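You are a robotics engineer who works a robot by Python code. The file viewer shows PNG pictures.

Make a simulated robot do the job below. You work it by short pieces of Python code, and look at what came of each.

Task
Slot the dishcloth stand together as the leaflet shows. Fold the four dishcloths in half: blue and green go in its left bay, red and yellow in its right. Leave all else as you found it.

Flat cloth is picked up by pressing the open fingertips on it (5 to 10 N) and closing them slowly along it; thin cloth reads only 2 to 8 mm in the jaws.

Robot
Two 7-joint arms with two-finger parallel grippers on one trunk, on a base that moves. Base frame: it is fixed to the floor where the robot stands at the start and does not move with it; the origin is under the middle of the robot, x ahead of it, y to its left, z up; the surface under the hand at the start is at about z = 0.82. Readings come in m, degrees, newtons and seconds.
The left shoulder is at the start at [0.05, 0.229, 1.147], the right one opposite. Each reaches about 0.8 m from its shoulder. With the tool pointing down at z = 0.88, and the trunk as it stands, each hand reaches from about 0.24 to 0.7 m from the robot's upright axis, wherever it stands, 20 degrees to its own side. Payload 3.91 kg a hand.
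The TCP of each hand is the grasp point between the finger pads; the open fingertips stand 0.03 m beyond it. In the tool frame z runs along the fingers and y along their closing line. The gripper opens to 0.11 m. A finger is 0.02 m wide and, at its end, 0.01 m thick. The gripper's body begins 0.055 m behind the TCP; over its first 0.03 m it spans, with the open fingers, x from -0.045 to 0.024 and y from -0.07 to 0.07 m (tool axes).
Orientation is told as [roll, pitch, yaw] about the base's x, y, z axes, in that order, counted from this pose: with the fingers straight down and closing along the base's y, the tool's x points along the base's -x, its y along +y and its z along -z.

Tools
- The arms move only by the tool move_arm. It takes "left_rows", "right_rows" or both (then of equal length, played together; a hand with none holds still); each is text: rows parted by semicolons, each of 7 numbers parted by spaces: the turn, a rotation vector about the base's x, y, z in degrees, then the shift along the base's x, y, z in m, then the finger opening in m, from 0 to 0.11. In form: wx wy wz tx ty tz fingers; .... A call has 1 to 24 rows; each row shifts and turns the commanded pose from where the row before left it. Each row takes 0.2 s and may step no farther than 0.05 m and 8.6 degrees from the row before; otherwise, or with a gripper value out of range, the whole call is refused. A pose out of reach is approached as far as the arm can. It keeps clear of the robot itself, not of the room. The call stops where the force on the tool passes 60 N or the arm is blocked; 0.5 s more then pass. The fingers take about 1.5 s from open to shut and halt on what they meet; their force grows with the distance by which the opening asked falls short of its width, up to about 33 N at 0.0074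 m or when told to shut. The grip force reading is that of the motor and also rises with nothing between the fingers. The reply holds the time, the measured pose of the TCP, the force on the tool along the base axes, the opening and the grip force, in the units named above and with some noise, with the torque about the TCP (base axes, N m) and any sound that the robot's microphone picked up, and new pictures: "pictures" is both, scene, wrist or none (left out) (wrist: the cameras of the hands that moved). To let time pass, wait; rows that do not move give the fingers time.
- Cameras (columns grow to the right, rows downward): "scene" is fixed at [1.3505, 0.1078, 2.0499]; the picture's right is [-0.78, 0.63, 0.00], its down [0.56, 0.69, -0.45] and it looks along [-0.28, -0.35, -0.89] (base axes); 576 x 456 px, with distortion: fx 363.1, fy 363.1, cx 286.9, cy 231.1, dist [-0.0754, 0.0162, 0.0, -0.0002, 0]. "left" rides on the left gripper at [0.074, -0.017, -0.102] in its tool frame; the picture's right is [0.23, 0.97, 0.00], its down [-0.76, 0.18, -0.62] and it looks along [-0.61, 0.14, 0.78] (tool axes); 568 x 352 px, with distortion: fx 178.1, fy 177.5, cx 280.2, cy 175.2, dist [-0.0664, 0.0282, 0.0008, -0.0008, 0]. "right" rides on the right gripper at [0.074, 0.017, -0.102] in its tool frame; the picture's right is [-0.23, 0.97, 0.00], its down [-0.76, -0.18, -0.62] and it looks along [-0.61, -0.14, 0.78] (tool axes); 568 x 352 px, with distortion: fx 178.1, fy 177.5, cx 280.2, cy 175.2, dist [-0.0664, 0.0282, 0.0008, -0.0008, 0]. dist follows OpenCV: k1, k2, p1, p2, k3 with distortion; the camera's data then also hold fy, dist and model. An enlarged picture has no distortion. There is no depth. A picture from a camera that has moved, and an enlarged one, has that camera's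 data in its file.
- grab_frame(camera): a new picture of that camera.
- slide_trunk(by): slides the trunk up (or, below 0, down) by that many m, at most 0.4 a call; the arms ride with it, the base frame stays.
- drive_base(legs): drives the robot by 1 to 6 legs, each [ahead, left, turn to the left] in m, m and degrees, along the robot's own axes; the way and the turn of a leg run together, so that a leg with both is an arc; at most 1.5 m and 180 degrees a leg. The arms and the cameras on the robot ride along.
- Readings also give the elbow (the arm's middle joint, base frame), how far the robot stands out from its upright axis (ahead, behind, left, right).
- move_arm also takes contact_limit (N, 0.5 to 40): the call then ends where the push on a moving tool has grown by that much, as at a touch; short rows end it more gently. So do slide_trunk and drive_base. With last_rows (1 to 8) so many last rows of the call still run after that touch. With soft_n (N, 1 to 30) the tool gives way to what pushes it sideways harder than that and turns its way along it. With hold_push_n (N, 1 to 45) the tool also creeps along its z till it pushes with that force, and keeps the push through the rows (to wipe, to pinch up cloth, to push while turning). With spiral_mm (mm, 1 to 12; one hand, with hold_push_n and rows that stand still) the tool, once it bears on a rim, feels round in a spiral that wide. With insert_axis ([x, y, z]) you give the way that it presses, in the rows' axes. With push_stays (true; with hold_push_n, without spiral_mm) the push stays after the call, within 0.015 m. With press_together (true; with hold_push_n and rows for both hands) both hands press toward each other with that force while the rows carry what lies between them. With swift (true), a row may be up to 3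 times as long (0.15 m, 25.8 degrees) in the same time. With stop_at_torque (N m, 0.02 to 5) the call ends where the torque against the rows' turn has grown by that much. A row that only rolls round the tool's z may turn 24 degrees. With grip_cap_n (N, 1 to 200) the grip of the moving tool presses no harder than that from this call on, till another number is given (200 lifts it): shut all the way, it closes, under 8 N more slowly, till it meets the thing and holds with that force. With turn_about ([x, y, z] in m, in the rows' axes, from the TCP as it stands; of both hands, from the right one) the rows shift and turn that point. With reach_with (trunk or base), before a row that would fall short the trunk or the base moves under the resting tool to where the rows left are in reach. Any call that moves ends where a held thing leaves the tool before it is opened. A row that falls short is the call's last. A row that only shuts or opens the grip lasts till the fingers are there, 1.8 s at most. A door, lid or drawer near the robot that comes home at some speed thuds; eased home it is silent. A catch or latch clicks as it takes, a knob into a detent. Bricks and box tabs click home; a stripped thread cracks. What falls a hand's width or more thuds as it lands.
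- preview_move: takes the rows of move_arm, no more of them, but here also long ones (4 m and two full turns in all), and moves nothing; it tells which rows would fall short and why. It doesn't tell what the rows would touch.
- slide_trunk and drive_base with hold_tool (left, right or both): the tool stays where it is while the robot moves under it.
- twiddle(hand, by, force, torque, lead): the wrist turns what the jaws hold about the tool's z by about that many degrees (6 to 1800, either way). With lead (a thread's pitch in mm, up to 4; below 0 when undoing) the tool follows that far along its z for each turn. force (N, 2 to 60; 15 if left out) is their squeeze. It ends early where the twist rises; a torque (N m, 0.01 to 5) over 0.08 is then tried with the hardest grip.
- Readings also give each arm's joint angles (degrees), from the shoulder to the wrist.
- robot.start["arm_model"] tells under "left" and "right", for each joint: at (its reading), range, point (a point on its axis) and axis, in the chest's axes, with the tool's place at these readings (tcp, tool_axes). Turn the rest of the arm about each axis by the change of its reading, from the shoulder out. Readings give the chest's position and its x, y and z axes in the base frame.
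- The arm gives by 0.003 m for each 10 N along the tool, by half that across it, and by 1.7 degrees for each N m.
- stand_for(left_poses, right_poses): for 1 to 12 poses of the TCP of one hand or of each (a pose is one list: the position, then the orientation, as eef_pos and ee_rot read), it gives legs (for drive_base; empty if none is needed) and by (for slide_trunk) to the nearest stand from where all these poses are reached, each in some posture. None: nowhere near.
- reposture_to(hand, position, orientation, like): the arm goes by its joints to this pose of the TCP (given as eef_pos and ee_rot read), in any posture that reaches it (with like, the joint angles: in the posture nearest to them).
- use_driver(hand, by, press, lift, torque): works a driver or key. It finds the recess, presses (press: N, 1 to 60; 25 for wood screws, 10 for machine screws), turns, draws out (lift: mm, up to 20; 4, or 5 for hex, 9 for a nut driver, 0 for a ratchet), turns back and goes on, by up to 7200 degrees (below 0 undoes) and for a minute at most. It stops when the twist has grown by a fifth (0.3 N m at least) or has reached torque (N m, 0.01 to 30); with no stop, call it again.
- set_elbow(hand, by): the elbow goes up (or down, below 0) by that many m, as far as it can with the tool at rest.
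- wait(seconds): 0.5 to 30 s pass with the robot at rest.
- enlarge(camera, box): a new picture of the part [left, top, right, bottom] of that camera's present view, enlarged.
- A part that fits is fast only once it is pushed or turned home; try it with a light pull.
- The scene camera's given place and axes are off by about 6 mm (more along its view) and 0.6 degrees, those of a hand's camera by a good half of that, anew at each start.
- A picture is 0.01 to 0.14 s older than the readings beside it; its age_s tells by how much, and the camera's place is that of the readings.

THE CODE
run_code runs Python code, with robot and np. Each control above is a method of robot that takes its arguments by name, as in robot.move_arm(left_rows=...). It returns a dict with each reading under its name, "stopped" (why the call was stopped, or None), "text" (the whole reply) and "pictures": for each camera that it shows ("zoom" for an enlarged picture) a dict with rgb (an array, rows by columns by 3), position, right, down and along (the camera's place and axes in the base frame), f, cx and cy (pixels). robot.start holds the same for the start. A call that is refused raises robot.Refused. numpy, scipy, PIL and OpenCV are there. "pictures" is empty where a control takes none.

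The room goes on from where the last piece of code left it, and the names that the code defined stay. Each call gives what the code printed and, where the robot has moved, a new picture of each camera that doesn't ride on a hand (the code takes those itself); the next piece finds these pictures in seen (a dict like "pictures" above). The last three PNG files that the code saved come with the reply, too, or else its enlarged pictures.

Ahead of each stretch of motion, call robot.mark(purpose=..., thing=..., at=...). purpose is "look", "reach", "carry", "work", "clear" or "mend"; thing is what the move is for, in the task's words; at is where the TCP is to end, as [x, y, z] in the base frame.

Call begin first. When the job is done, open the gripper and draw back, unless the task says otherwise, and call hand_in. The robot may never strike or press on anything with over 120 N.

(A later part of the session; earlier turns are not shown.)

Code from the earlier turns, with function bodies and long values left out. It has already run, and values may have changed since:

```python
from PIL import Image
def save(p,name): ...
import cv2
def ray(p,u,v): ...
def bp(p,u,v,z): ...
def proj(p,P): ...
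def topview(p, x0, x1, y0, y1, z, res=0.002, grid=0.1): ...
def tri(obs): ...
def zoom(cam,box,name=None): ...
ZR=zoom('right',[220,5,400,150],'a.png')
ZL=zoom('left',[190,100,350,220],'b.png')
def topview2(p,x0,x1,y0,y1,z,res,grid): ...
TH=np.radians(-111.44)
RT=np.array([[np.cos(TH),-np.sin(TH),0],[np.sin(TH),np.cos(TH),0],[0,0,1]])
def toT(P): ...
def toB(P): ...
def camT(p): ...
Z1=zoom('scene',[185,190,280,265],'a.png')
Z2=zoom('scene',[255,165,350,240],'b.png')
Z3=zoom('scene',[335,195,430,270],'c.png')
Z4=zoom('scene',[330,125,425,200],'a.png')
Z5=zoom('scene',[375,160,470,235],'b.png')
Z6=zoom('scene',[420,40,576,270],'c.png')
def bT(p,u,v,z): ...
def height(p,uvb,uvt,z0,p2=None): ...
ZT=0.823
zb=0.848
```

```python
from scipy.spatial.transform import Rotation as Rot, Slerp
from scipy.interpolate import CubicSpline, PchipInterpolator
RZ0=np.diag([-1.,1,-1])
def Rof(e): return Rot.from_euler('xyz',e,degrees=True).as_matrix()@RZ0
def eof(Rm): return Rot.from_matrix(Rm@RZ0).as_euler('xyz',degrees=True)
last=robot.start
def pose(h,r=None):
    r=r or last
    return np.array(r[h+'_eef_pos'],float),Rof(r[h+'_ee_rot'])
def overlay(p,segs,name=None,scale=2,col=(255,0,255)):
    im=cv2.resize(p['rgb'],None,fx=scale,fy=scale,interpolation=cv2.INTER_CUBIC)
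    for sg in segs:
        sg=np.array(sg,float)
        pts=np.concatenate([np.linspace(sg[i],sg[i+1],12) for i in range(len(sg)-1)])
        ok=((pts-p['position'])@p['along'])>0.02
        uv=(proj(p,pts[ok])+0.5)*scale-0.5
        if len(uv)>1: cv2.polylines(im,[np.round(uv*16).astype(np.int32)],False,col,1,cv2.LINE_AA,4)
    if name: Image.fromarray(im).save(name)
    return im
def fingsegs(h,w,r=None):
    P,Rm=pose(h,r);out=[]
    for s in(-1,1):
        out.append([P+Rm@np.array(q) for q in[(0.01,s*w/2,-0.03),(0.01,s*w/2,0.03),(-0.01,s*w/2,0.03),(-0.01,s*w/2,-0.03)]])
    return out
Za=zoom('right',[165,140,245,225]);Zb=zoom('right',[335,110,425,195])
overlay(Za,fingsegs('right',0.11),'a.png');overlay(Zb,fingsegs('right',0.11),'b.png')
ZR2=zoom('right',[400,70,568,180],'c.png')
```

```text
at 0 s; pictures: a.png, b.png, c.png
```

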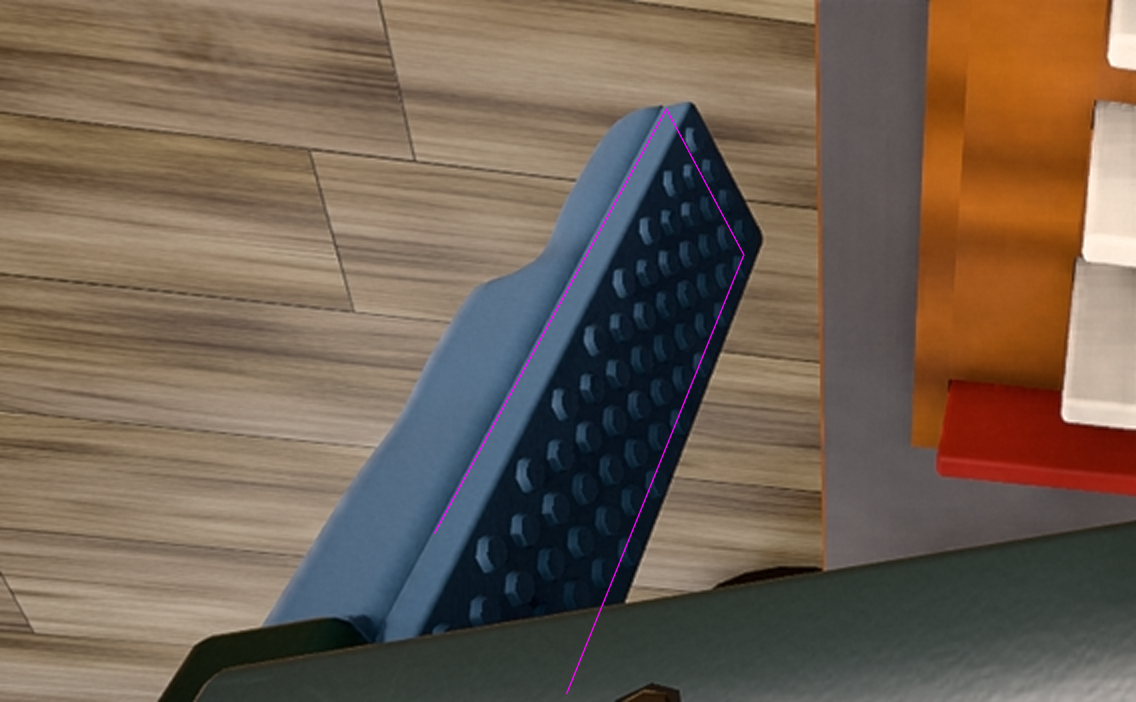

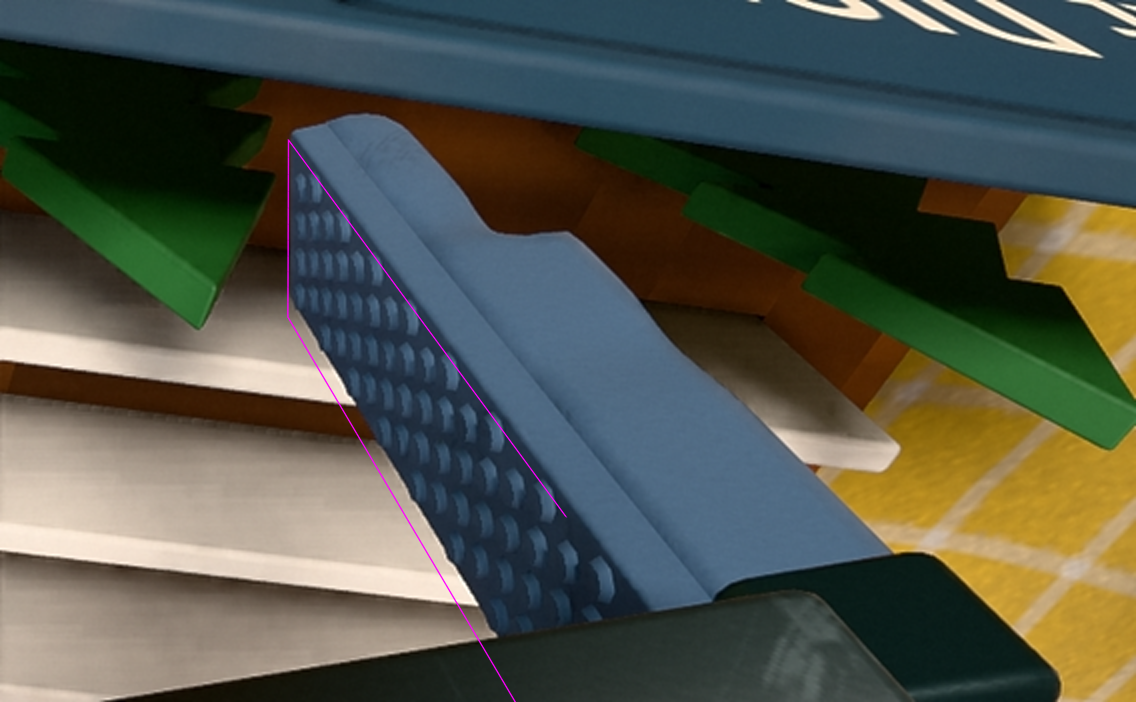

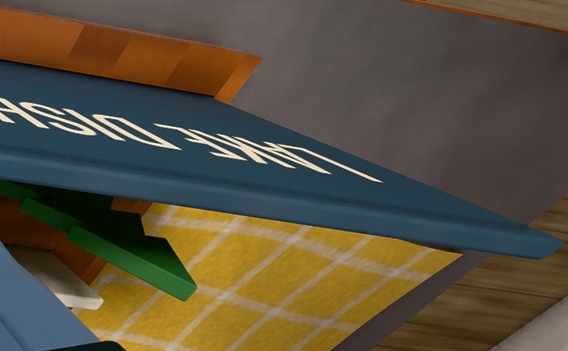

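```python
from scipy.optimize import least_squares
def camM(p): return np.stack([p['right'],p['down'],p['along']],1).astype(float)
def adj(p,d):
    q=dict(p);M=camM(p); q['position']=np.array(p['position'])+M@d[:3]
    M2=M@Rot.from_rotvec(d[3:6]).as_matrix(); q['right'],q['down'],q['along']=M2.T
    return q
def linedist(p,A,B,uv):
    a,b=proj(p,[A,B]);n=np.array([-(b-a)[1],(b-a)[0]]);n/=np.linalg.norm(n);return float(n@(np.array(uv)-a))
def fitfing(h,pts,lines,w=0.11):
    P,Rm=pose(h)
    def res(x):
        r=[]
        for p,(sx,sy),uv in pts:
            r+=list((proj(adj(p,x),P+Rm@np.array([sx*(0.01+x[7]),sy*(w/2+x[6]),0.03]))[0]-np.array(uv)/2)/1.5)
        for p,(sx,sy),uv in lines:
            r.append(linedist(adj(p,x),P+Rm@np.array([sx*(0.01+x[7]),sy*(w/2+x[6]),0.03]),P+Rm@np.array([sx*(0.01+x[7]),sy*(w/2+x[6]),-0.03]),np.array(uv)/2)/1.0)
        return np.r_[r,x[:3]/0.003,x[3:6]/0.005,x[6]/0.001,x[7]/0.0005]
    s=least_squares(res,np.zeros(8),x_scale=0.001);print(s.x,s.fun.round(1));return s.x
xr=fitfing('right',[(Za,(1,-1),(693,101)),(Za,(-1,-1),(763,240)),(Zb,(1,1),(291,134)),(Zb,(-1,1),(291,300))],
  [(Za,(-1,-1),(626,602)),(Za,(1,-1),(418,636)),(Zb,(-1,1),(497,637)),(Zb,(1,1),(650,610))])
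print('tool-frame shift',pose('right')[1].T@camM(Za)@xr[:3])
Zc=zoom('left',[145,110,235,195]);Zd=zoom('left',[320,140,410,225])
overlay(Zc,fingsegs('left',0.11),'a.png');overlay(Zd,fingsegs('left',0.11),'b.png');
```

```text
[-0.0019  0.0013 -0.0021 -0.0011  0.0008  0.0037 -0.0004 -0.0005] [-0.1  0.2  0.5 -0.1  0.2 -0.1  0.   0.2 -0.2 -0.1 -0.3  0.1 -0.6  0.4
 -0.7 -0.2  0.2  0.7 -0.4 -0.9]
tool-frame shift [ 0.0007 -0.0017 -0.0024]
at 0 s; pictures: a.png, b.png
```

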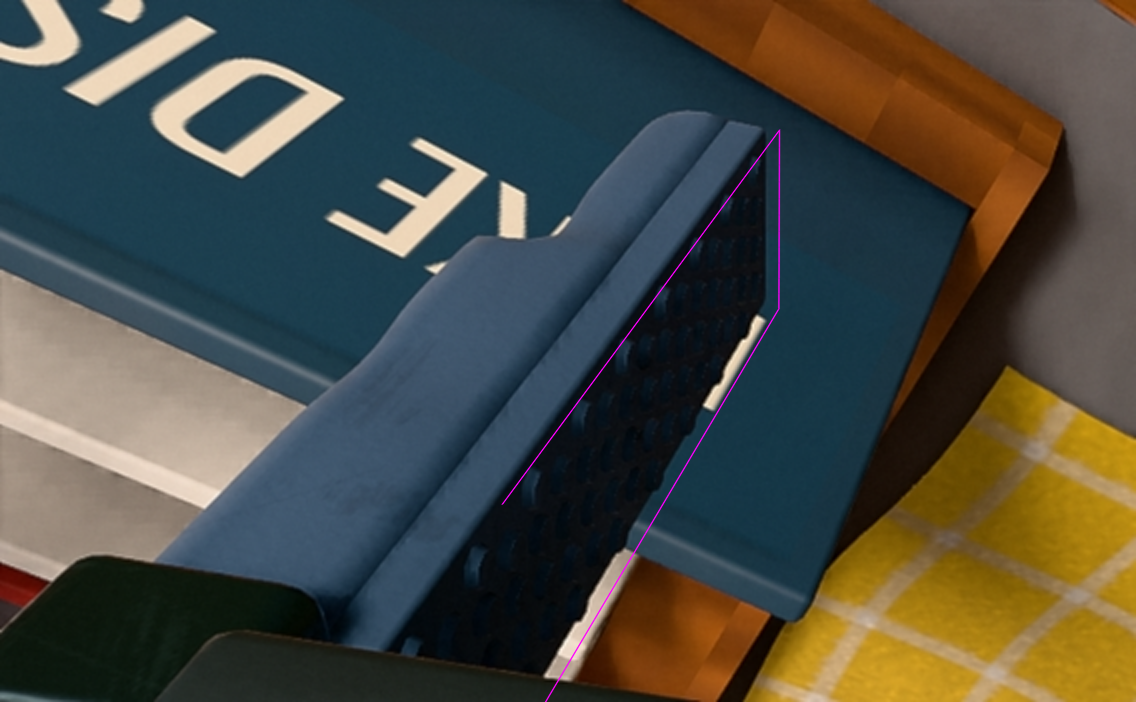

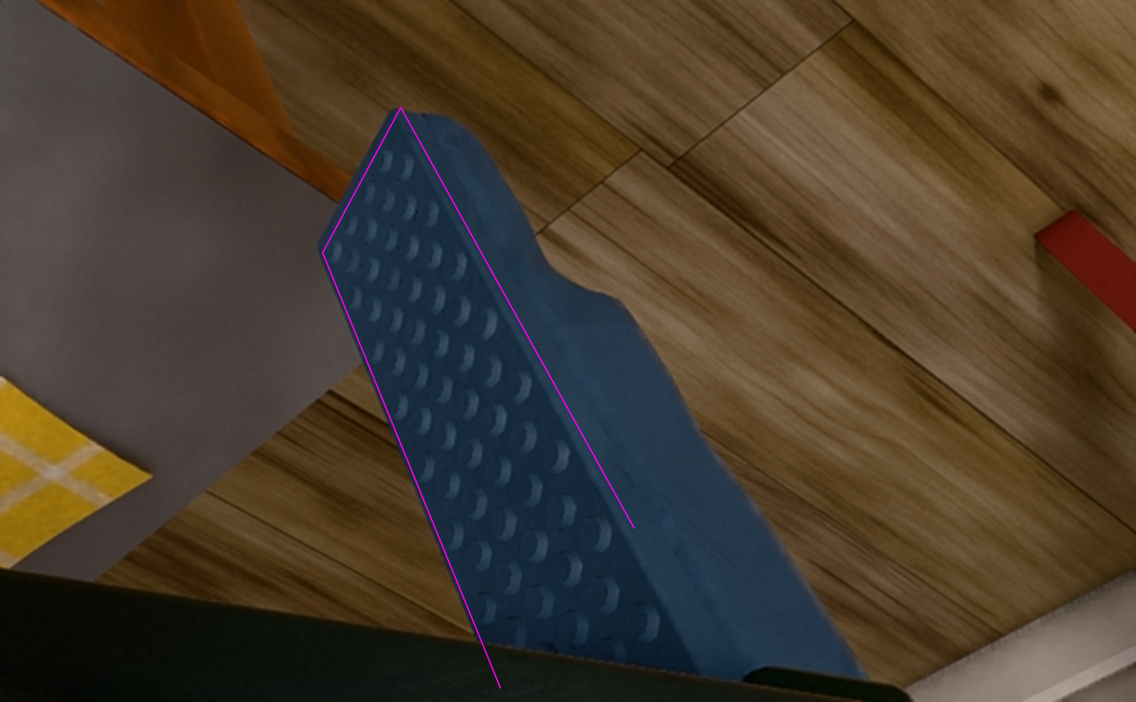

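```python
xl=fitfing('left',[(Zc,(1,-1),(765,128)),(Zc,(-1,-1),(765,300)),(Zd,(1,1),(393,107)),(Zd,(-1,1),(317,245))],
  [(Zc,(-1,-1),(545,676)),(Zc,(1,-1),(388,647)),(Zd,(-1,1),(476,638)),(Zd,(1,1),(695,672))])
CAL={'left':xl[:6],'right':xr[:6]}
def hz(h,box,name=None): return adj(zoom(h,box,name),CAL[h])
def hg(h): return adj(robot.grab_frame(camera=h)['pictures'][h],CAL[h])
aR,aR2,aL=adj(ZR,xr),adj(ZR2,xr),adj(ZL,xl)
# sign corners by the two hand cameras
print('tray corner',toT(tri([(aR2,262,57),(aL,227,73)])[0]),tri([(aR2,262,57),(aL,227,73)])[1])
print('sign bottom',toT(tri([(aR2,215,97),(aL,195,102)])[0]),tri([(aR2,215,97),(aL,195,102)])[1])
print('sign top',toT(tri([(aR2,556,252),(aL,129,248)])[0]),tri([(aR2,556,252),(aL,129,248)])[1])
print('far bottom',bT(aR,163,150,0.85),'top',bT(aR,126,222,1.0),bT(aR,126,238,1.0), bT(aR2,560,243,1.0),bT(aR2,549,256,1.0))

def Tpose(x,y,z,yaw,pitch=0,roll=0):
    # pose given in the table frame
    return toB([x,y,z]),RT@Rof([roll,pitch,yaw])
def Tnow(h,r=None):
    P,Rm=pose(h,r);return toT(P),eof(RT.T@Rm)
def path(P0,R0_,w0,wps,n=None,vmax=0.04,amax=7.5,ease=True):
    """wps: list of (P,R,w). smooth path -> list of (P,R,w) per row"""
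    Ps=np.array([P0]+[w[0] for w in wps]);Rs=Rot.from_matrix([R0_]+[w[1] for w in wps]);ws=np.array([w0]+[w[2] for w in wps])
    d=np.maximum(np.linalg.norm(np.diff(Ps,axis=0),axis=1)/vmax,np.degrees((Rs[1:]*Rs[:-1].inv()).magnitude())/amax)+1e-3
    t=np.r_[0,np.cumsum(d)];sp=PchipInterpolator(t,Ps);sl=Slerp(t,Rs)
    N=n or max(1,int(np.ceil(t[-1])))
    while True:
        if ease and N>=3:
            v=np.ones(N);v[0]=0.55;v[-1]=0.4
            if N>=6: v[-2]=0.75
        else: v=np.ones(N)
        tt=np.minimum(np.cumsum(v)/v.sum()*t[-1],t[-1])
        PP=np.vstack([P0,sp(tt)]);RR=Rot.concatenate([Rs[0],sl(tt)])
        if n or (np.linalg.norm(np.diff(PP,axis=0),axis=1).max()<=min(0.049,vmax*1.2) and np.degrees((RR[1:]*RR[:-1].inv()).magnitude()).max()<=8.5): break
        N+=1
    dP=np.diff(PP,axis=0);dR=np.degrees((RR[1:]*RR[:-1].inv()).as_rotvec())
    return np.c_[dR,dP,np.clip(np.interp(tt,t,ws),0,0.11)]
def txt(rows): return '; '.join(' '.join('%.5f'%v for v in r) for r in rows)
W={'left':0.11,'right':0.11}
def rows_to(h,wps,**k):
    P,Rm=pose(h);return path(P,Rm,W[h],wps,**k)
def show(r=None,hs=('left','right')):
    r=r or last
    for h in hs:
        p,e=Tnow(h,r);print(h,'T',p,e.round(1),'F_T',(np.array(r[h+'_wrist_force'])@RT).round(1),'M',(np.array(r[h+'_ft_torque'])@RT).round(2),'w',r[h+'_width'],'g',r[h+'_gripper_force'],'q',r[h+'_joint angles'])
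    print('t',r['time_s'],'stopped',r['stopped'])
def play(rows,**k):
    global last
    N=len(next(iter(rows.values())));i=0
    while i<N:
        m=N-i if N-i<=24 else min(24,int(np.ceil((N-i)/np.ceil((N-i)/24))))
        last=robot.move_arm(**{h+'_rows':txt(v[i:i+m]) for h,v in rows.items()},**k)
        for h,v in rows.items(): W[h]=v[i+m-1][6]
        i+=m
        if last['stopped']: print('STOPPED',last['stopped']);break
    return last
def go(left=None,right=None,vmax=0.04,n=None,ease=True,**k):
    d={h:w for h,w in(('left',left),('right',right)) if w}
    N=n or max(len(rows_to(h,w,vmax=vmax,ease=ease)) for h,w in d.items())
    return play({h:rows_to(h,w,n=N,vmax=vmax,ease=ease) for h,w in d.items()},**k)
def WP(x,y,z,yaw,w,pitch=0,roll=0): return (*Tpose(x,y,z,yaw,pitch,roll),w)
def prev(left=None,right=None):
    d={h:w for h,w in(('left',left),('right',right)) if w}
    N=min(24,max(len(rows_to(h,w)) for h,w in d.items()))
    print(robot.preview_move(**{h+'_rows':txt(rows_to(h,w,n=N)) for h,w in d.items()})['text'])
show()
prev(right=[WP(0.52,-0.625,1.075,45,0.08),WP(0.472,-0.615,1.06,0,0.05),WP(0.472,-0.615,0.99,0,0.05),WP(0.472,-0.615,1.2,0,0.05)])
```

```text
[ 0.0005 -0.0008 -0.0002 -0.0076  0.0022  0.0004  0.0003 -0.0004] [ 0.5  0.7  0.7  0.2 -0.5  0.  -0.   0.1 -0.4 -0.2 -0.3  0.5  0.2 -0.3
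 -0.1 -1.5  0.4  0.1  0.3 -0.9]
tray corner [ 0.2936 -0.6466  0.8532] [0.0038, 0.0038]
sign bottom [ 0.3045 -0.6222  0.8591] [0.0011, 0.0011]
sign top [ 0.3061 -0.6135  1.0065] [0.0011, 0.0011]
far bottom [ 0.6302 -0.6218  0.85  ] top [ 0.63   -0.6158  1.    ] [ 0.6299 -0.6102  1.    ] [ 0.2978 -0.6156  1.    ] [ 0.2958 -0.611   1.    ]
left T [ 0.2828 -0.7405  1.0923] [ -0.1  -0.4 111.4] F_T [0. 0. 0.] M [0. 0. 0.] w 0.1101 g 0.0 q [104.2, 21.5, -82.3, 98.0, -75.2, 100.5, -101.2]
right T [ 0.5917 -0.5831  1.0543] [  0.3   0.  111.6] F_T [0. 0. 0.] M [0. 0. 0.] w 0.1101 g 0.0 q [109.6, 60.4, -97.5, 101.7, -78.3, 97.2, -138.8]
t 0.0 stopped None
every row is in reach
at 0 s; pictures: scene
```

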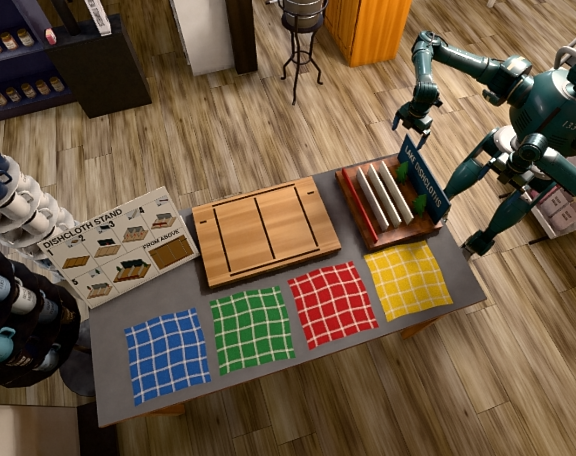

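```python
robot.mark(purpose='reach',thing='back panel of the dishcloth stand',at=list(toB([0.467,-0.615,0.995])))
go(right=[WP(0.53,-0.605,1.072,55,0.075),WP(0.467,-0.615,1.055,0,0.04)],
   left=[(np.array([0.39,0.22,1.12]),Rof([0,0,0]),0.11)])
show()
R1=hg('right')
def box(x0,x1,y0,y1,z): return [toB(q) for q in[(x0,y0,z),(x1,y0,z),(x1,y1,z),(x0,y1,z),(x0,y0,z)]]
overlay(R1,[box(0.30,0.634,-0.619,-0.611,1.0),box(0.30,0.634,-0.619,-0.611,0.85)]+fingsegs('right',0.04),'a.png')
ZZ=hz('right',[170,0,400,230]);overlay(ZZ,[box(0.30,0.634,-0.619,-0.611,1.0),box(0.30,0.634,-0.619,-0.611,0.85)]+fingsegs('right',0.04),'b.png');
```

```text
left T [ 0.1231 -0.8284  1.12  ] [  0.1   0.  111.4] F_T [0.1 0.2 0.2] M [-0.02  0.02  0.01] w 0.1101 g 0.0 q [112.5, 52.9, -86.1, 111.4, -68.9, 105.0, -118.3]
right T [ 0.4673 -0.6153  1.0546] [ 0.1  0.1 -0.2] F_T [ 0.  -0.1  0. ] M [0.02 0.01 0.  ] w 0.0396 g 0.0 q [113.2, 40.9, -103.2, 99.1, -72.5, 89.5, -12.2]
t 3.7 stopped None
at 4 s; pictures: scene, a.png, b.png
```

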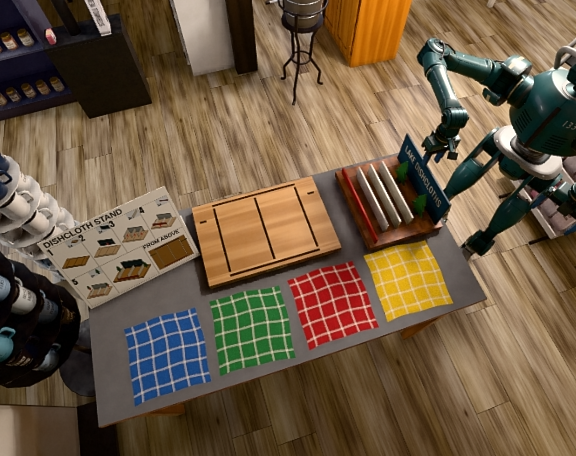

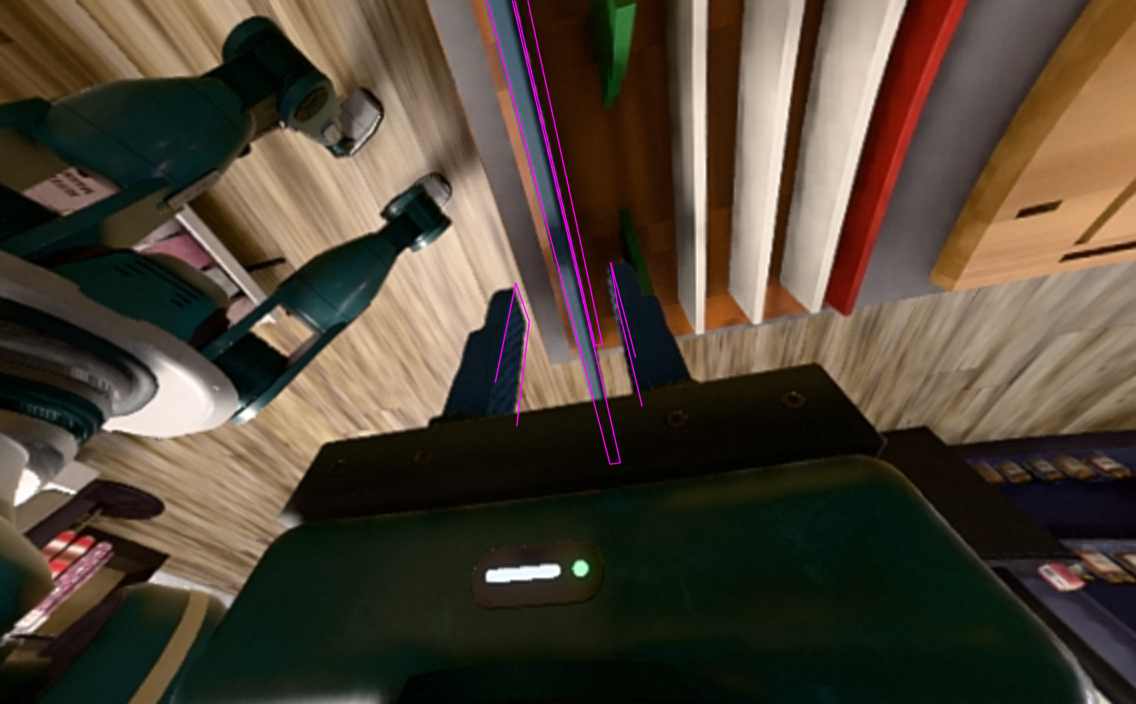

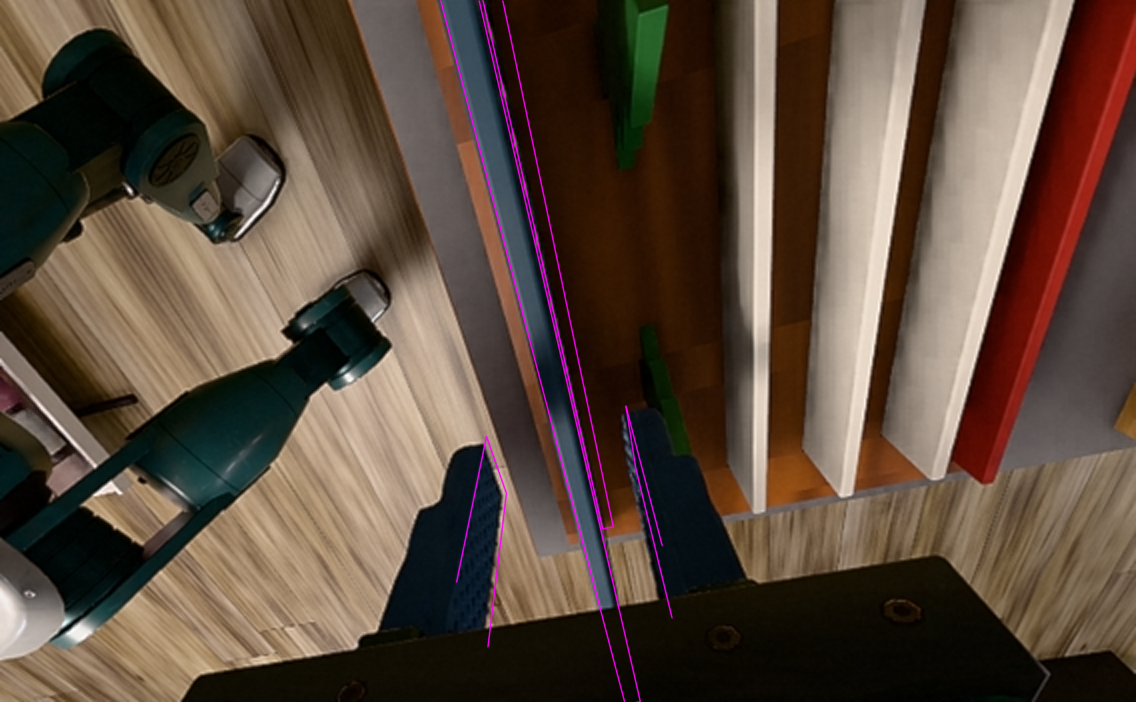

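```python
for nm,uv,z in [('d3 far',(752,512),.905),('d3 far',(765,512),.905),('d3 near',(756,2),.905),('d3 near',(776,2),.905),('d2 far',(839,497),.905),('d2 far',(853,496),.905),('d1 far',(933,480),.905),('d1 far',(947,479),.905),('rail',(980,485),.881),('rail',(993,483),.881),('d2 foot',(803,449),.85),('d1 foot',(881,434),.85)]:
    print(nm,bT(ZZ,uv[0]/2,uv[1]/2,z))
ZZ1=ZZ
go(right=[WP(0.467,-0.6152,0.985,0,0.03)],vmax=0.025)
def grip(h,w=0.0,n=1,**k): return play({h:np.tile([0,0,0,0,0,0,w],(n,1))},**k)
grip('right',0.0);show(hs=['right'])
robot.mark(purpose='carry',thing='back panel of the dishcloth stand',at=list(toB([0.645,0,1.02])))
go(right=[WP(0.467,-0.6152,1.02,0,0.0)],vmax=0.012);show(hs=['right'])
zoom('scene',[375,130,470,235],'a.png');
```

```text
d3 far [ 0.6005 -0.5258  0.905 ]
d3 far [ 0.6023 -0.5182  0.905 ]
d3 near [ 0.3789 -0.5246  0.905 ]
d3 near [ 0.3805 -0.5179  0.905 ]
d2 far [ 0.6013 -0.4759  0.905 ]
d2 far [ 0.6025 -0.468   0.905 ]
d1 far [ 0.6016 -0.4244  0.905 ]
d1 far [ 0.6028 -0.4167  0.905 ]
rail [ 0.6324 -0.3778  0.881 ]
rail [ 0.6327 -0.3702  0.881 ]
d2 foot [ 0.5999 -0.4763  0.85  ]
d1 foot [ 0.6003 -0.427   0.85  ]
right T [ 0.4668 -0.6167  0.9847] [-0.9  0.1  0. ] F_T [ 0.5 -2.7  0. ] M [-0.38  0.15 -0.1 ] w 0.0078 g 33.7 q [106.0, 41.4, -106.0, 101.3, -78.3, 82.7, -11.2]
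t 5.8 stopped None
right T [ 0.4668 -0.6135  1.0206] [ 0.9 -0.3  0. ] F_T [-0.2  0.1 -2.4] M [-0.02 -0.02  0.  ] w 0.0078 g 32.8 q [110.8, 40.9, -105.7, 100.8, -75.9, 85.6, -11.4]
t 7.0 stopped None
at 7 s; pictures: scene, a.png
```

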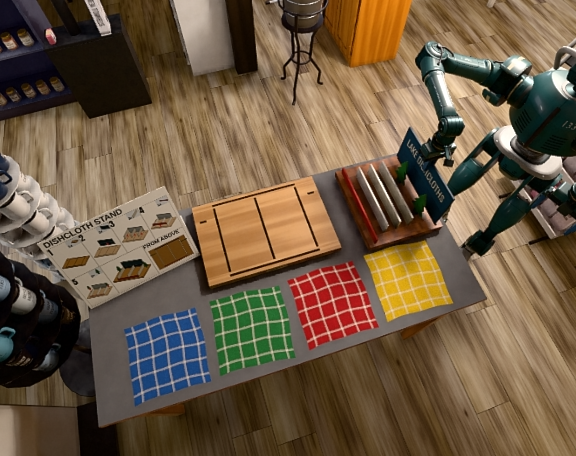

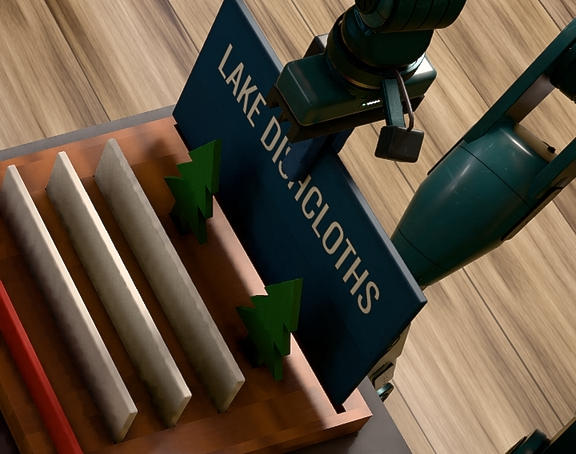

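```python
print('toes',bp(R1,382/2,110/2,0.02),bp(R1,450/2,185/2,0.02))
for z in(0.7,0.75,0.8,0.85,0.9): print(z,'disc R1',bp(R1,236/2,400/2,z),bp(R1,225/2,375/2,z),bp(R1,150/2,437/2,z),' scene',bp(Z6,388,205,z),bp(Z6,400,180,z))
for z in(0.4,0.5,0.6,0.7): print(z,'knee',bp(R1,300/2,345/2,z),bp(R1,250/2,420/2,z),bp(R1,130/2,195/2,z))
zoom('scene',[470,110,560,200],'a.png')
save(hz('right',[0,40,200,300]),'b.png')
```

```text
toes [0.0704 0.101  0.02  ] [ 0.0813 -0.1457  0.02  ]
0.7 disc R1 [-0.2833 -0.1589  0.7   ] [-0.2312 -0.1157  0.7   ] [-0.5488 -0.1102  0.7   ]  scene [-0.1903 -0.1655  0.7   ] [-0.2855 -0.1972  0.7   ]
0.75 disc R1 [-0.1976 -0.1541  0.75  ] [-0.1512 -0.1156  0.75  ] [-0.4342 -0.1107  0.75  ]  scene [-0.1332 -0.1553  0.75  ] [-0.2249 -0.1859  0.75  ]
0.8 disc R1 [-0.1119 -0.1493  0.8   ] [-0.0712 -0.1155  0.8   ] [-0.3195 -0.1112  0.8   ]  scene [-0.0761 -0.1452  0.8   ] [-0.1643 -0.1746  0.8   ]
0.85 disc R1 [-0.0262 -0.1445  0.85  ] [ 0.0088 -0.1154  0.85  ] [-0.2049 -0.1117  0.85  ]  scene [-0.019  -0.1351  0.85  ] [-0.1037 -0.1633  0.85  ]
0.9 disc R1 [ 0.0595 -0.1397  0.9   ] [ 0.0888 -0.1153  0.9   ] [-0.0903 -0.1122  0.9   ]  scene [ 0.038 -0.125  0.9  ] [-0.0431 -0.152   0.9   ]
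0.4 knee [-0.4162 -0.1856  0.4   ] [-0.8602 -0.262   0.4   ] [-0.328   0.2298  0.4   ]
0.5 knee [-0.2951 -0.1763  0.5   ] [-0.6806 -0.2426  0.5   ] [-0.2185  0.1844  0.5   ]
0.6 knee [-0.174 -0.167  0.6  ] [-0.5009 -0.2232  0.6   ] [-0.109  0.139  0.6  ]
0.7 knee [-0.0528 -0.1576  0.7   ] [-0.3212 -0.2038  0.7   ] [0.0005 0.0935 0.7   ]
at 7 s; pictures: a.png, b.png
```

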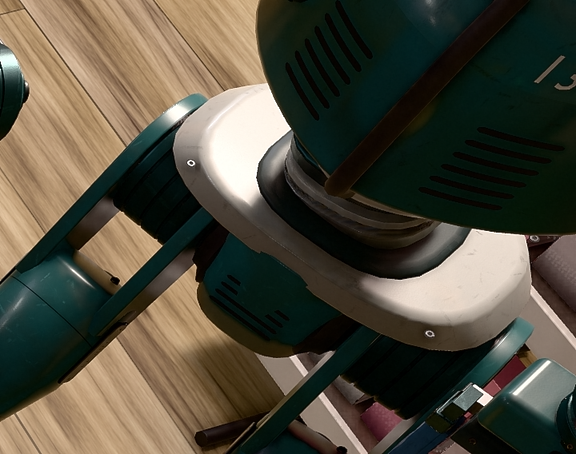

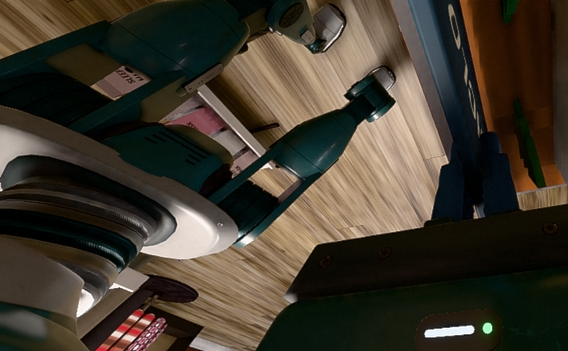

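```python
go(right=[WP(0.475,-0.617,1.09,0,0.0),WP(0.62,-0.64,1.125,5,0.0),(np.array([0.27,-0.45,1.125]),Rof([0,0,-90]),0.0)],
   left=[(np.array([0.27,0.38,1.13]),Rof([0,0,0]),0.11)])
show()
def base_T(r=None):
    r=r or last; x,y,hd=r['robot x, y, heading']; p=toT([x,y,0]); return p[0],p[1],hd-np.degrees(TH)
def legs_to(targets):
    x,y,hd=base_T();out=[]
    for X,Y,H in targets:
        th=np.radians((H-hd+180)%360-180);c,s=np.cos(np.radians(hd)),np.sin(np.radians(hd))
        d=np.array([c*(X-x)+s*(Y-y),-s*(X-x)+c*(Y-y)])
        V=np.eye(2) if abs(th)<1e-4 else np.array([[np.sin(th),-(1-np.cos(th))],[1-np.cos(th),np.sin(th)]])/th
        a=np.linalg.solve(V,d);out.append([float(a[0]),float(a[1]),float(np.degrees(th))]);x,y,hd=X,Y,H
    return out
print(base_T(),last['stands out'],legs_to([(0.97,-0.82,180),(0.87,-0.47,180)]))
last=robot.drive_base(legs=legs_to([(0.97,-0.82,180)]));print(base_T());show()
```

```text
left T [ 0.0293 -0.9804  1.129 ] [  0.1  -0.1 111.5] F_T [ 0.   0.2 -0.2] M [-0.03 -0.    0.  ] w 0.1101 g 0.1 q [149.6, 85.1, -113.9, 124.7, -64.4, 115.8, -135.5]
right T [ 0.7381 -0.6742  1.1249] [ 0.  -0.1 16.4] F_T [ 0.1 -0.1 -2.1] M [0.01 0.02 0.  ] w 0.0078 g 33.0 q [169.4, 85.3, -138.4, 116.1, -70.9, 115.2, -52.5]
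t 9.9 stopped None
(np.float64(0.4700094008932682), np.float64(-1.1090439049343137), np.float64(111.64)) [0.37, 0.3, 0.6, 0.6] [[-0.2667922374319594, -0.5521850512816918, 68.36000000000001], [0.10000000000000002, -0.35, 0.0]]
(np.float64(0.9785278792183513), np.float64(-0.8204998230301063), np.float64(178.54))
left T [ 0.6838 -1.1784  1.1288] [ -0.3   0.1 178.5] F_T [-0.   0.1  0.1] M [-0.02  0.   -0.01] w 0.1101 g 0.0 q [149.5, 85.1, -113.9, 124.4, -64.2, 115.7, -135.6]
right T [ 0.678  -0.4069  1.125 ] [-0.  -0.1 83.4] F_T [-0.1 -0.2 -2.4] M [ 0.02 -0.01  0.  ] w 0.0078 g 33.0 q [169.2, 85.2, -138.2, 116.0, -70.8, 115.2, -52.4]
t 15.4 stopped None
at 15 s; pictures: scene
```

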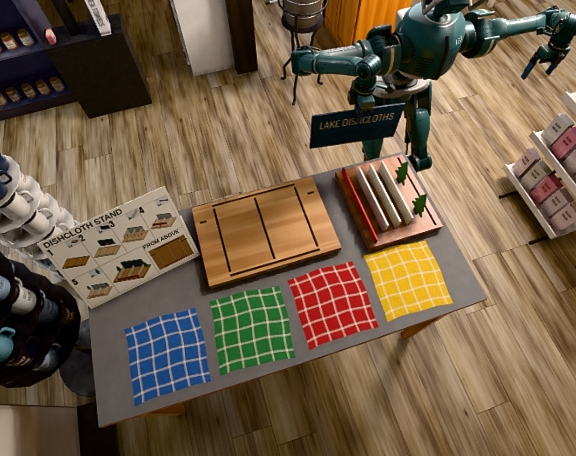

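```python
print(last['text'])
last=robot.drive_base(legs=legs_to([(0.875,-0.46,180)]));print(base_T());show()
print(last['text'])
prev(right=[WP(0.637,0,1.04,90,0),WP(0.637,0,0.98,90,0)])
R2=hg('right');Image.fromarray(R2['rgb']).resize((1136,704),Image.LANCZOS).save('a.png')
zoom('scene',[220,90,380,230],'b.png');
```

```text
time_s: 15.4
left_eef_pos: [-0.141, -0.1741, 1.1288]
left_ee_rot: [-0.3, 0.1, 67.1]
left_wrist_force: [0.1, 0.0, 0.1]
left_ft_torque: [0.01, 0.02, -0.01]
left_width: 0.1101
left_gripper_force: 0.0
left_joint angles: [149.5, 85.1, -113.9, 124.4, -64.2, 115.7, -135.6]
left_elbow: [-0.3799, -0.294, 1.18]
right_eef_pos: [0.5792, -0.4507, 1.125]
right_ee_rot: [0.0, -0.1, -28.0]
right_wrist_force: [-0.1, 0.2, -2.4]
right_ft_torque: [-0.02, -0.01, 0.0]
right_width: 0.0078
right_gripper_force: 33.0
right_joint angles: [169.2, 85.2, -138.2, 116.0, -70.8, 115.2, -52.4]
right_elbow: [0.6051, -0.7191, 1.1823]
trunk travel left (down, up): [-0.366, 0.137]
robot x, y, heading: [0.0844, -0.5793, 67.1]
stands out: [0.37, 0.3, 0.6, 0.6]
chest position: [0.0827, -0.5758, 1.1459]
chest axes: [[0.3898, 0.9209, -0.0003], [-0.9209, 0.3898, 0.0001], [0.0002, 0.0003, 1.0]]
cut short: leg 1
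(np.float64(0.9486216670677913), np.float64(-0.7158926125959983), np.float64(178.94))
left T [ 0.6574 -1.0775  1.1289] [ -0.3   0.1 179. ] F_T [-0.3  0.2  0.1] M [-0.02 -0.02  0.02] w 0.1101 g 0.0 q [149.5, 85.2, -113.9, 124.4, -64.2, 115.7, -135.6]
right T [ 0.645  -0.3059  1.1249] [-0.  -0.1 83.9] F_T [ 0.   0.  -2.2] M [0. 0. 0.] w 0.0078 g 32.9 q [169.2, 85.2, -138.2, 116.0, -70.8, 115.2, -52.4]
t 21.1 stopped stopped in leg 1: the robot was blocked (the scanner: something stands in the base's way); the commanded pose is now the measured one
time_s: 21.1
left_eef_pos: [-0.0374, -0.1865, 1.1289]
left_ee_rot: [-0.3, 0.1, 67.6]
left_wrist_force: [0.3, 0.2, 0.1]
left_ft_torque: [-0.01, 0.03, 0.02]
left_width: 0.1101
left_gripper_force: 0.0
left_joint angles: [149.5, 85.2, -113.9, 124.4, -64.2, 115.7, -135.6]
left_elbow: [-0.276, -0.3081, 1.1799]
right_eef_pos: [0.6853, -0.4569, 1.1249]
right_ee_rot: [0.0, -0.1, -27.5]
right_wrist_force: [0.0, 0.0, -2.2]
right_ft_torque: [0.0, 0.0, 0.0]
right_width: 0.0078
right_gripper_force: 32.9
right_joint angles: [169.2, 85.2, -138.2, 116.0, -70.8, 115.2, -52.4]
right_elbow: [0.7129, -0.7249, 1.182]
trunk travel left (down, up): [-0.366, 0.137]
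robot x, y, heading: [0.1927, -0.5897, 67.5]
stands out: [0.37, 0.3, 0.6, 0.6]
chest position: [0.1899, -0.5866, 1.1461]
chest axes: [[0.3819, 0.9242, -0.0001], [-0.9242, 0.3819, 0.0002], [0.0002, 0.0, 1.0]]
stops so far: 1
stopped in leg 1: the robot was blocked (the scanner: something stands in the base's way); the commanded pose is now the measured one
right hand would fall short: row 1, 2, 3, 4, 5, 6, 7, 8, 9, 11 (row 1: joint 1, 6 at its end (1 is at the shoulder); short by 0.024 m and 0.0 degrees; another posture of the arm reaches the last pose; with reach_with the robot looks for a place from which the rows are in reach)
at 21 s; pictures: scene, a.png, b.png
```

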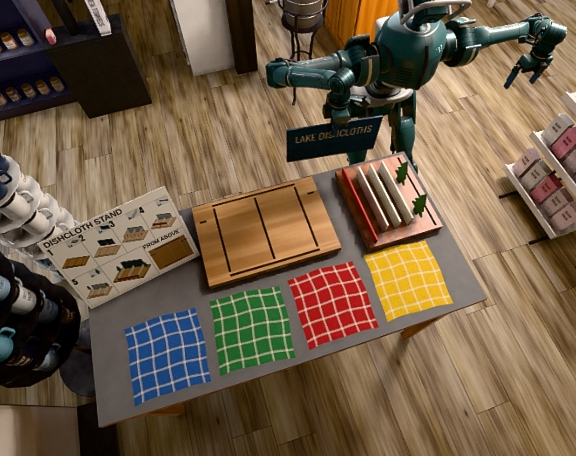

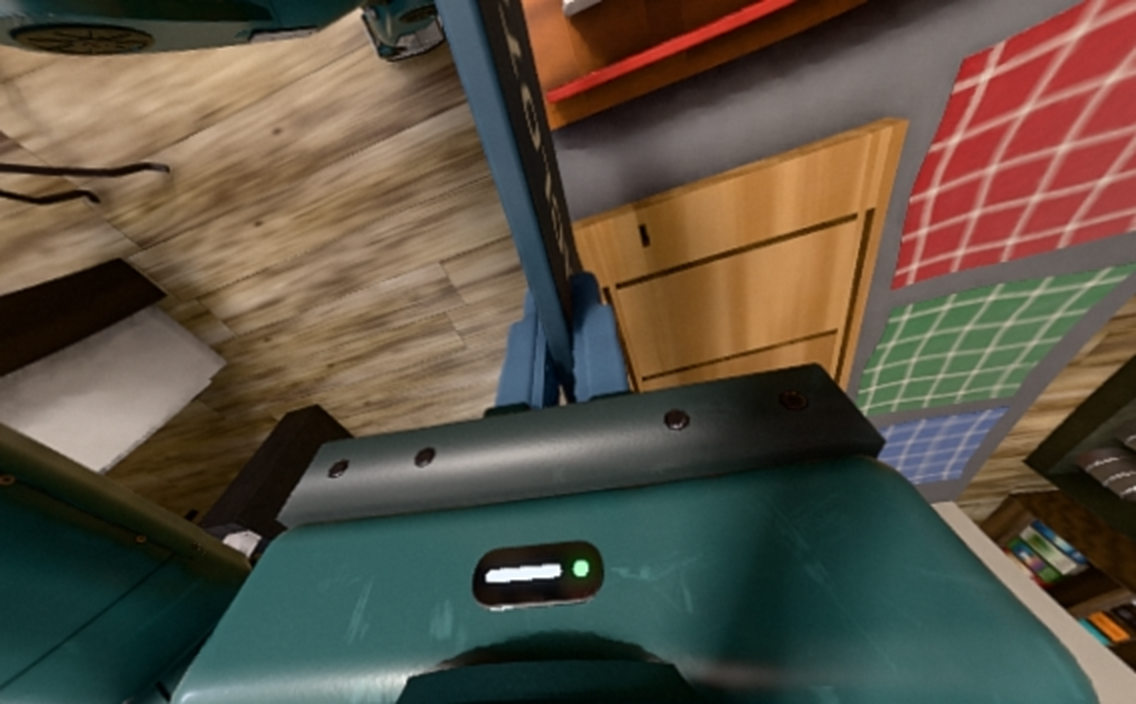

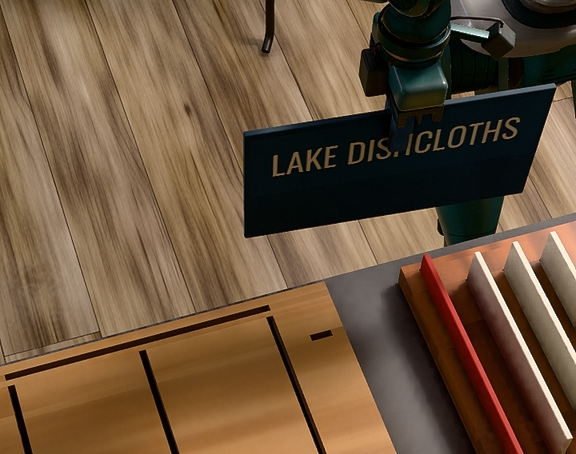

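```python
last=robot.drive_base(legs=legs_to([(0.99,-0.60,180),(0.92,-0.41,180)]));print(base_T());show()
prev(right=[WP(0.637,0,1.04,90,0),WP(0.637,0,0.98,90,0)])
R3=hg('right');Image.fromarray(R3['rgb']).resize((1136,704),Image.LANCZOS).save('a.png')
zoom('scene',[180,90,340,230],'b.png');
```

```text
(np.float64(0.9131344933894615), np.float64(-0.41268222276028715), np.float64(180.14))
left T [ 0.6341 -0.7773  1.1287] [  -0.3    0.1 -179.6] F_T [-0.2  0.1 -0.3] M [-0.01 -0.03  0.  ] w 0.1101 g 0.0 q [149.5, 85.2, -113.9, 124.4, -64.2, 115.8, -135.6]
right T [ 0.6038 -0.0057  1.1254] [ 0.  -0.2 85.3] F_T [ 0.2  0.1 -2.1] M [-0.02  0.    0.01] w 0.0078 g 32.8 q [169.2, 85.2, -138.2, 116.0, -70.8, 115.2, -52.4]
t 24.8 stopped None
right hand would fall short: row 1, 2 (row 1: joint 1, 6 at its end (1 is at the shoulder); short by 0.019 m and 1.0 degrees; another posture of the arm reaches the last pose; with reach_with the robot looks for a place from which the rows are in reach)
at 25 s; pictures: scene, a.png, b.png
```

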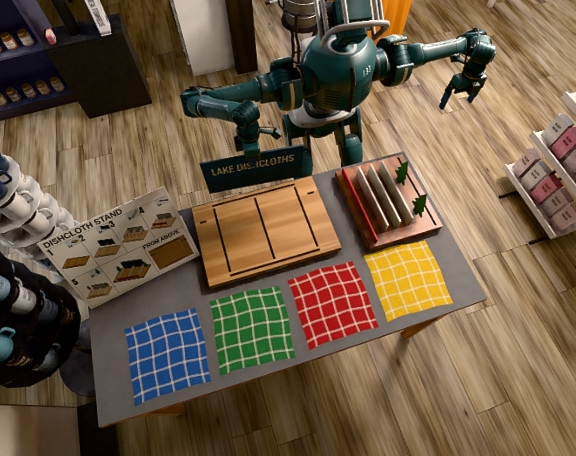

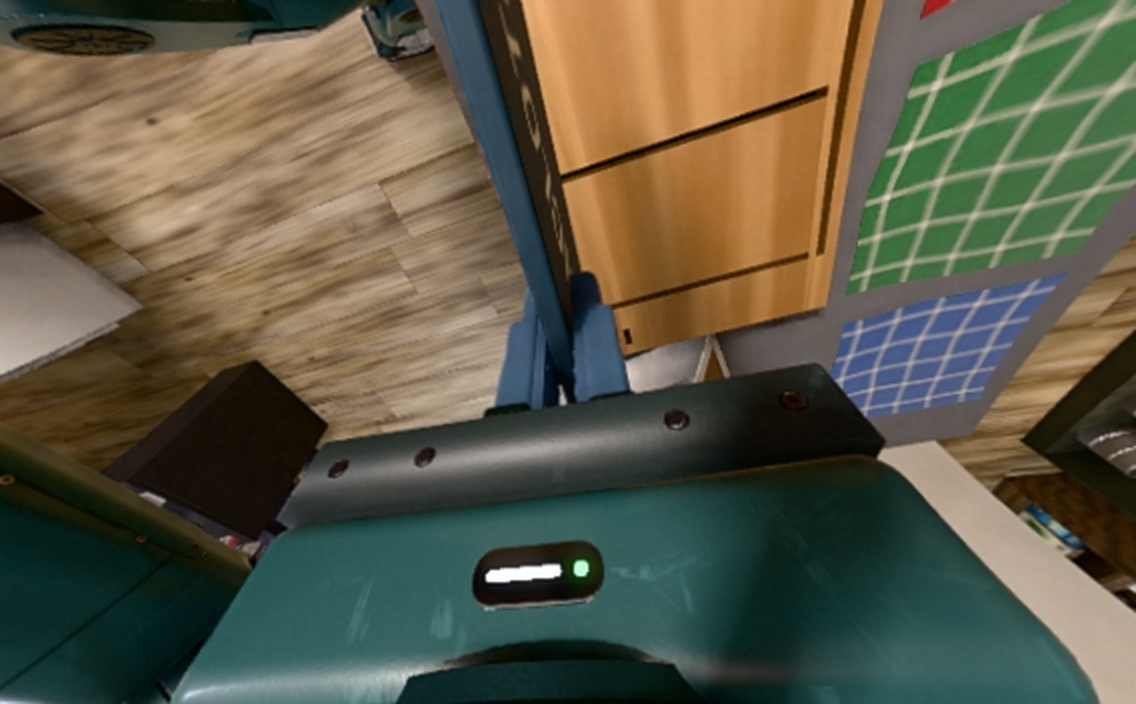

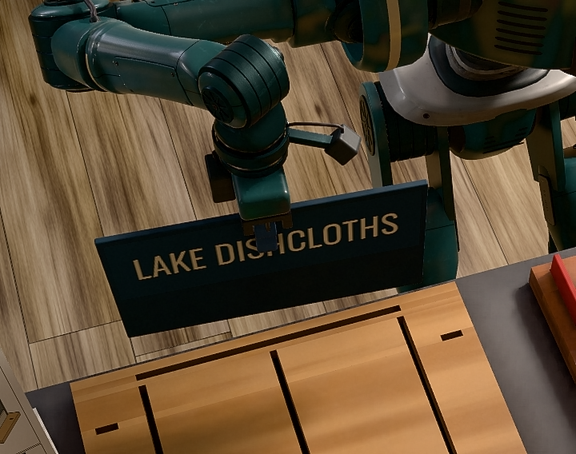

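```python
for nm,uv in [('M front end',(826,91)),('M',(565,179)),('L front end',(807,256)),('L',(615,305)),('front slot end',(821,253)),('treeL',(628,337)),('corner',(824,306))]:
    print(nm,bT(R3,uv[0]/2,uv[1]/2,0.85))
wps=[WP(0.607,-0.004,1.08,86,0),WP(0.636,0,1.03,90,0)]
prev(right=wps)
go(right=wps,vmax=0.03);show(hs=['right']);print(last['text'][-200:])
R4=hg('right');Image.fromarray(R4['rgb']).resize((1136,704),Image.LANCZOS).save('a.png')
ZA=zoom('scene',[190,150,285,225],'b.png');ZB_=zoom('scene',[245,135,340,210],'c.png');
```

```text
M front end [0.3614 0.0012 0.85  ]
M [0.6037 0.0022 0.85  ]
L front end [0.3615 0.1639 0.85  ]
L [0.5889 0.1614 0.85  ]
front slot end [0.346  0.1648 0.85  ]
treeL [0.5833 0.2155 0.85  ]
corner [0.3328 0.2439 0.85  ]
every row is in reach
right T [0.6358 0.0006 1.0289] [ 0.3  0.2 89.9] F_T [-0.1 -0.3 -2.2] M [ 0.03 -0.03  0.  ] w 0.0078 g 32.6 q [144.5, 102.9, -121.9, 128.5, -84.5, 113.3, -59.5]
t 26.0 stopped None
heading: [0.4883, -0.6675, 68.7]
stands out: [0.33, 0.3, 0.6, 0.6]
chest position: [0.4883, -0.6691, 1.146]
chest axes: [[0.36, 0.933, 0.0], [-0.933, 0.36, 0.0001], [0.0001, 0.0, 1.0]]
stops so far: 1
at 26 s; pictures: scene, a.png, b.png, c.png
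```

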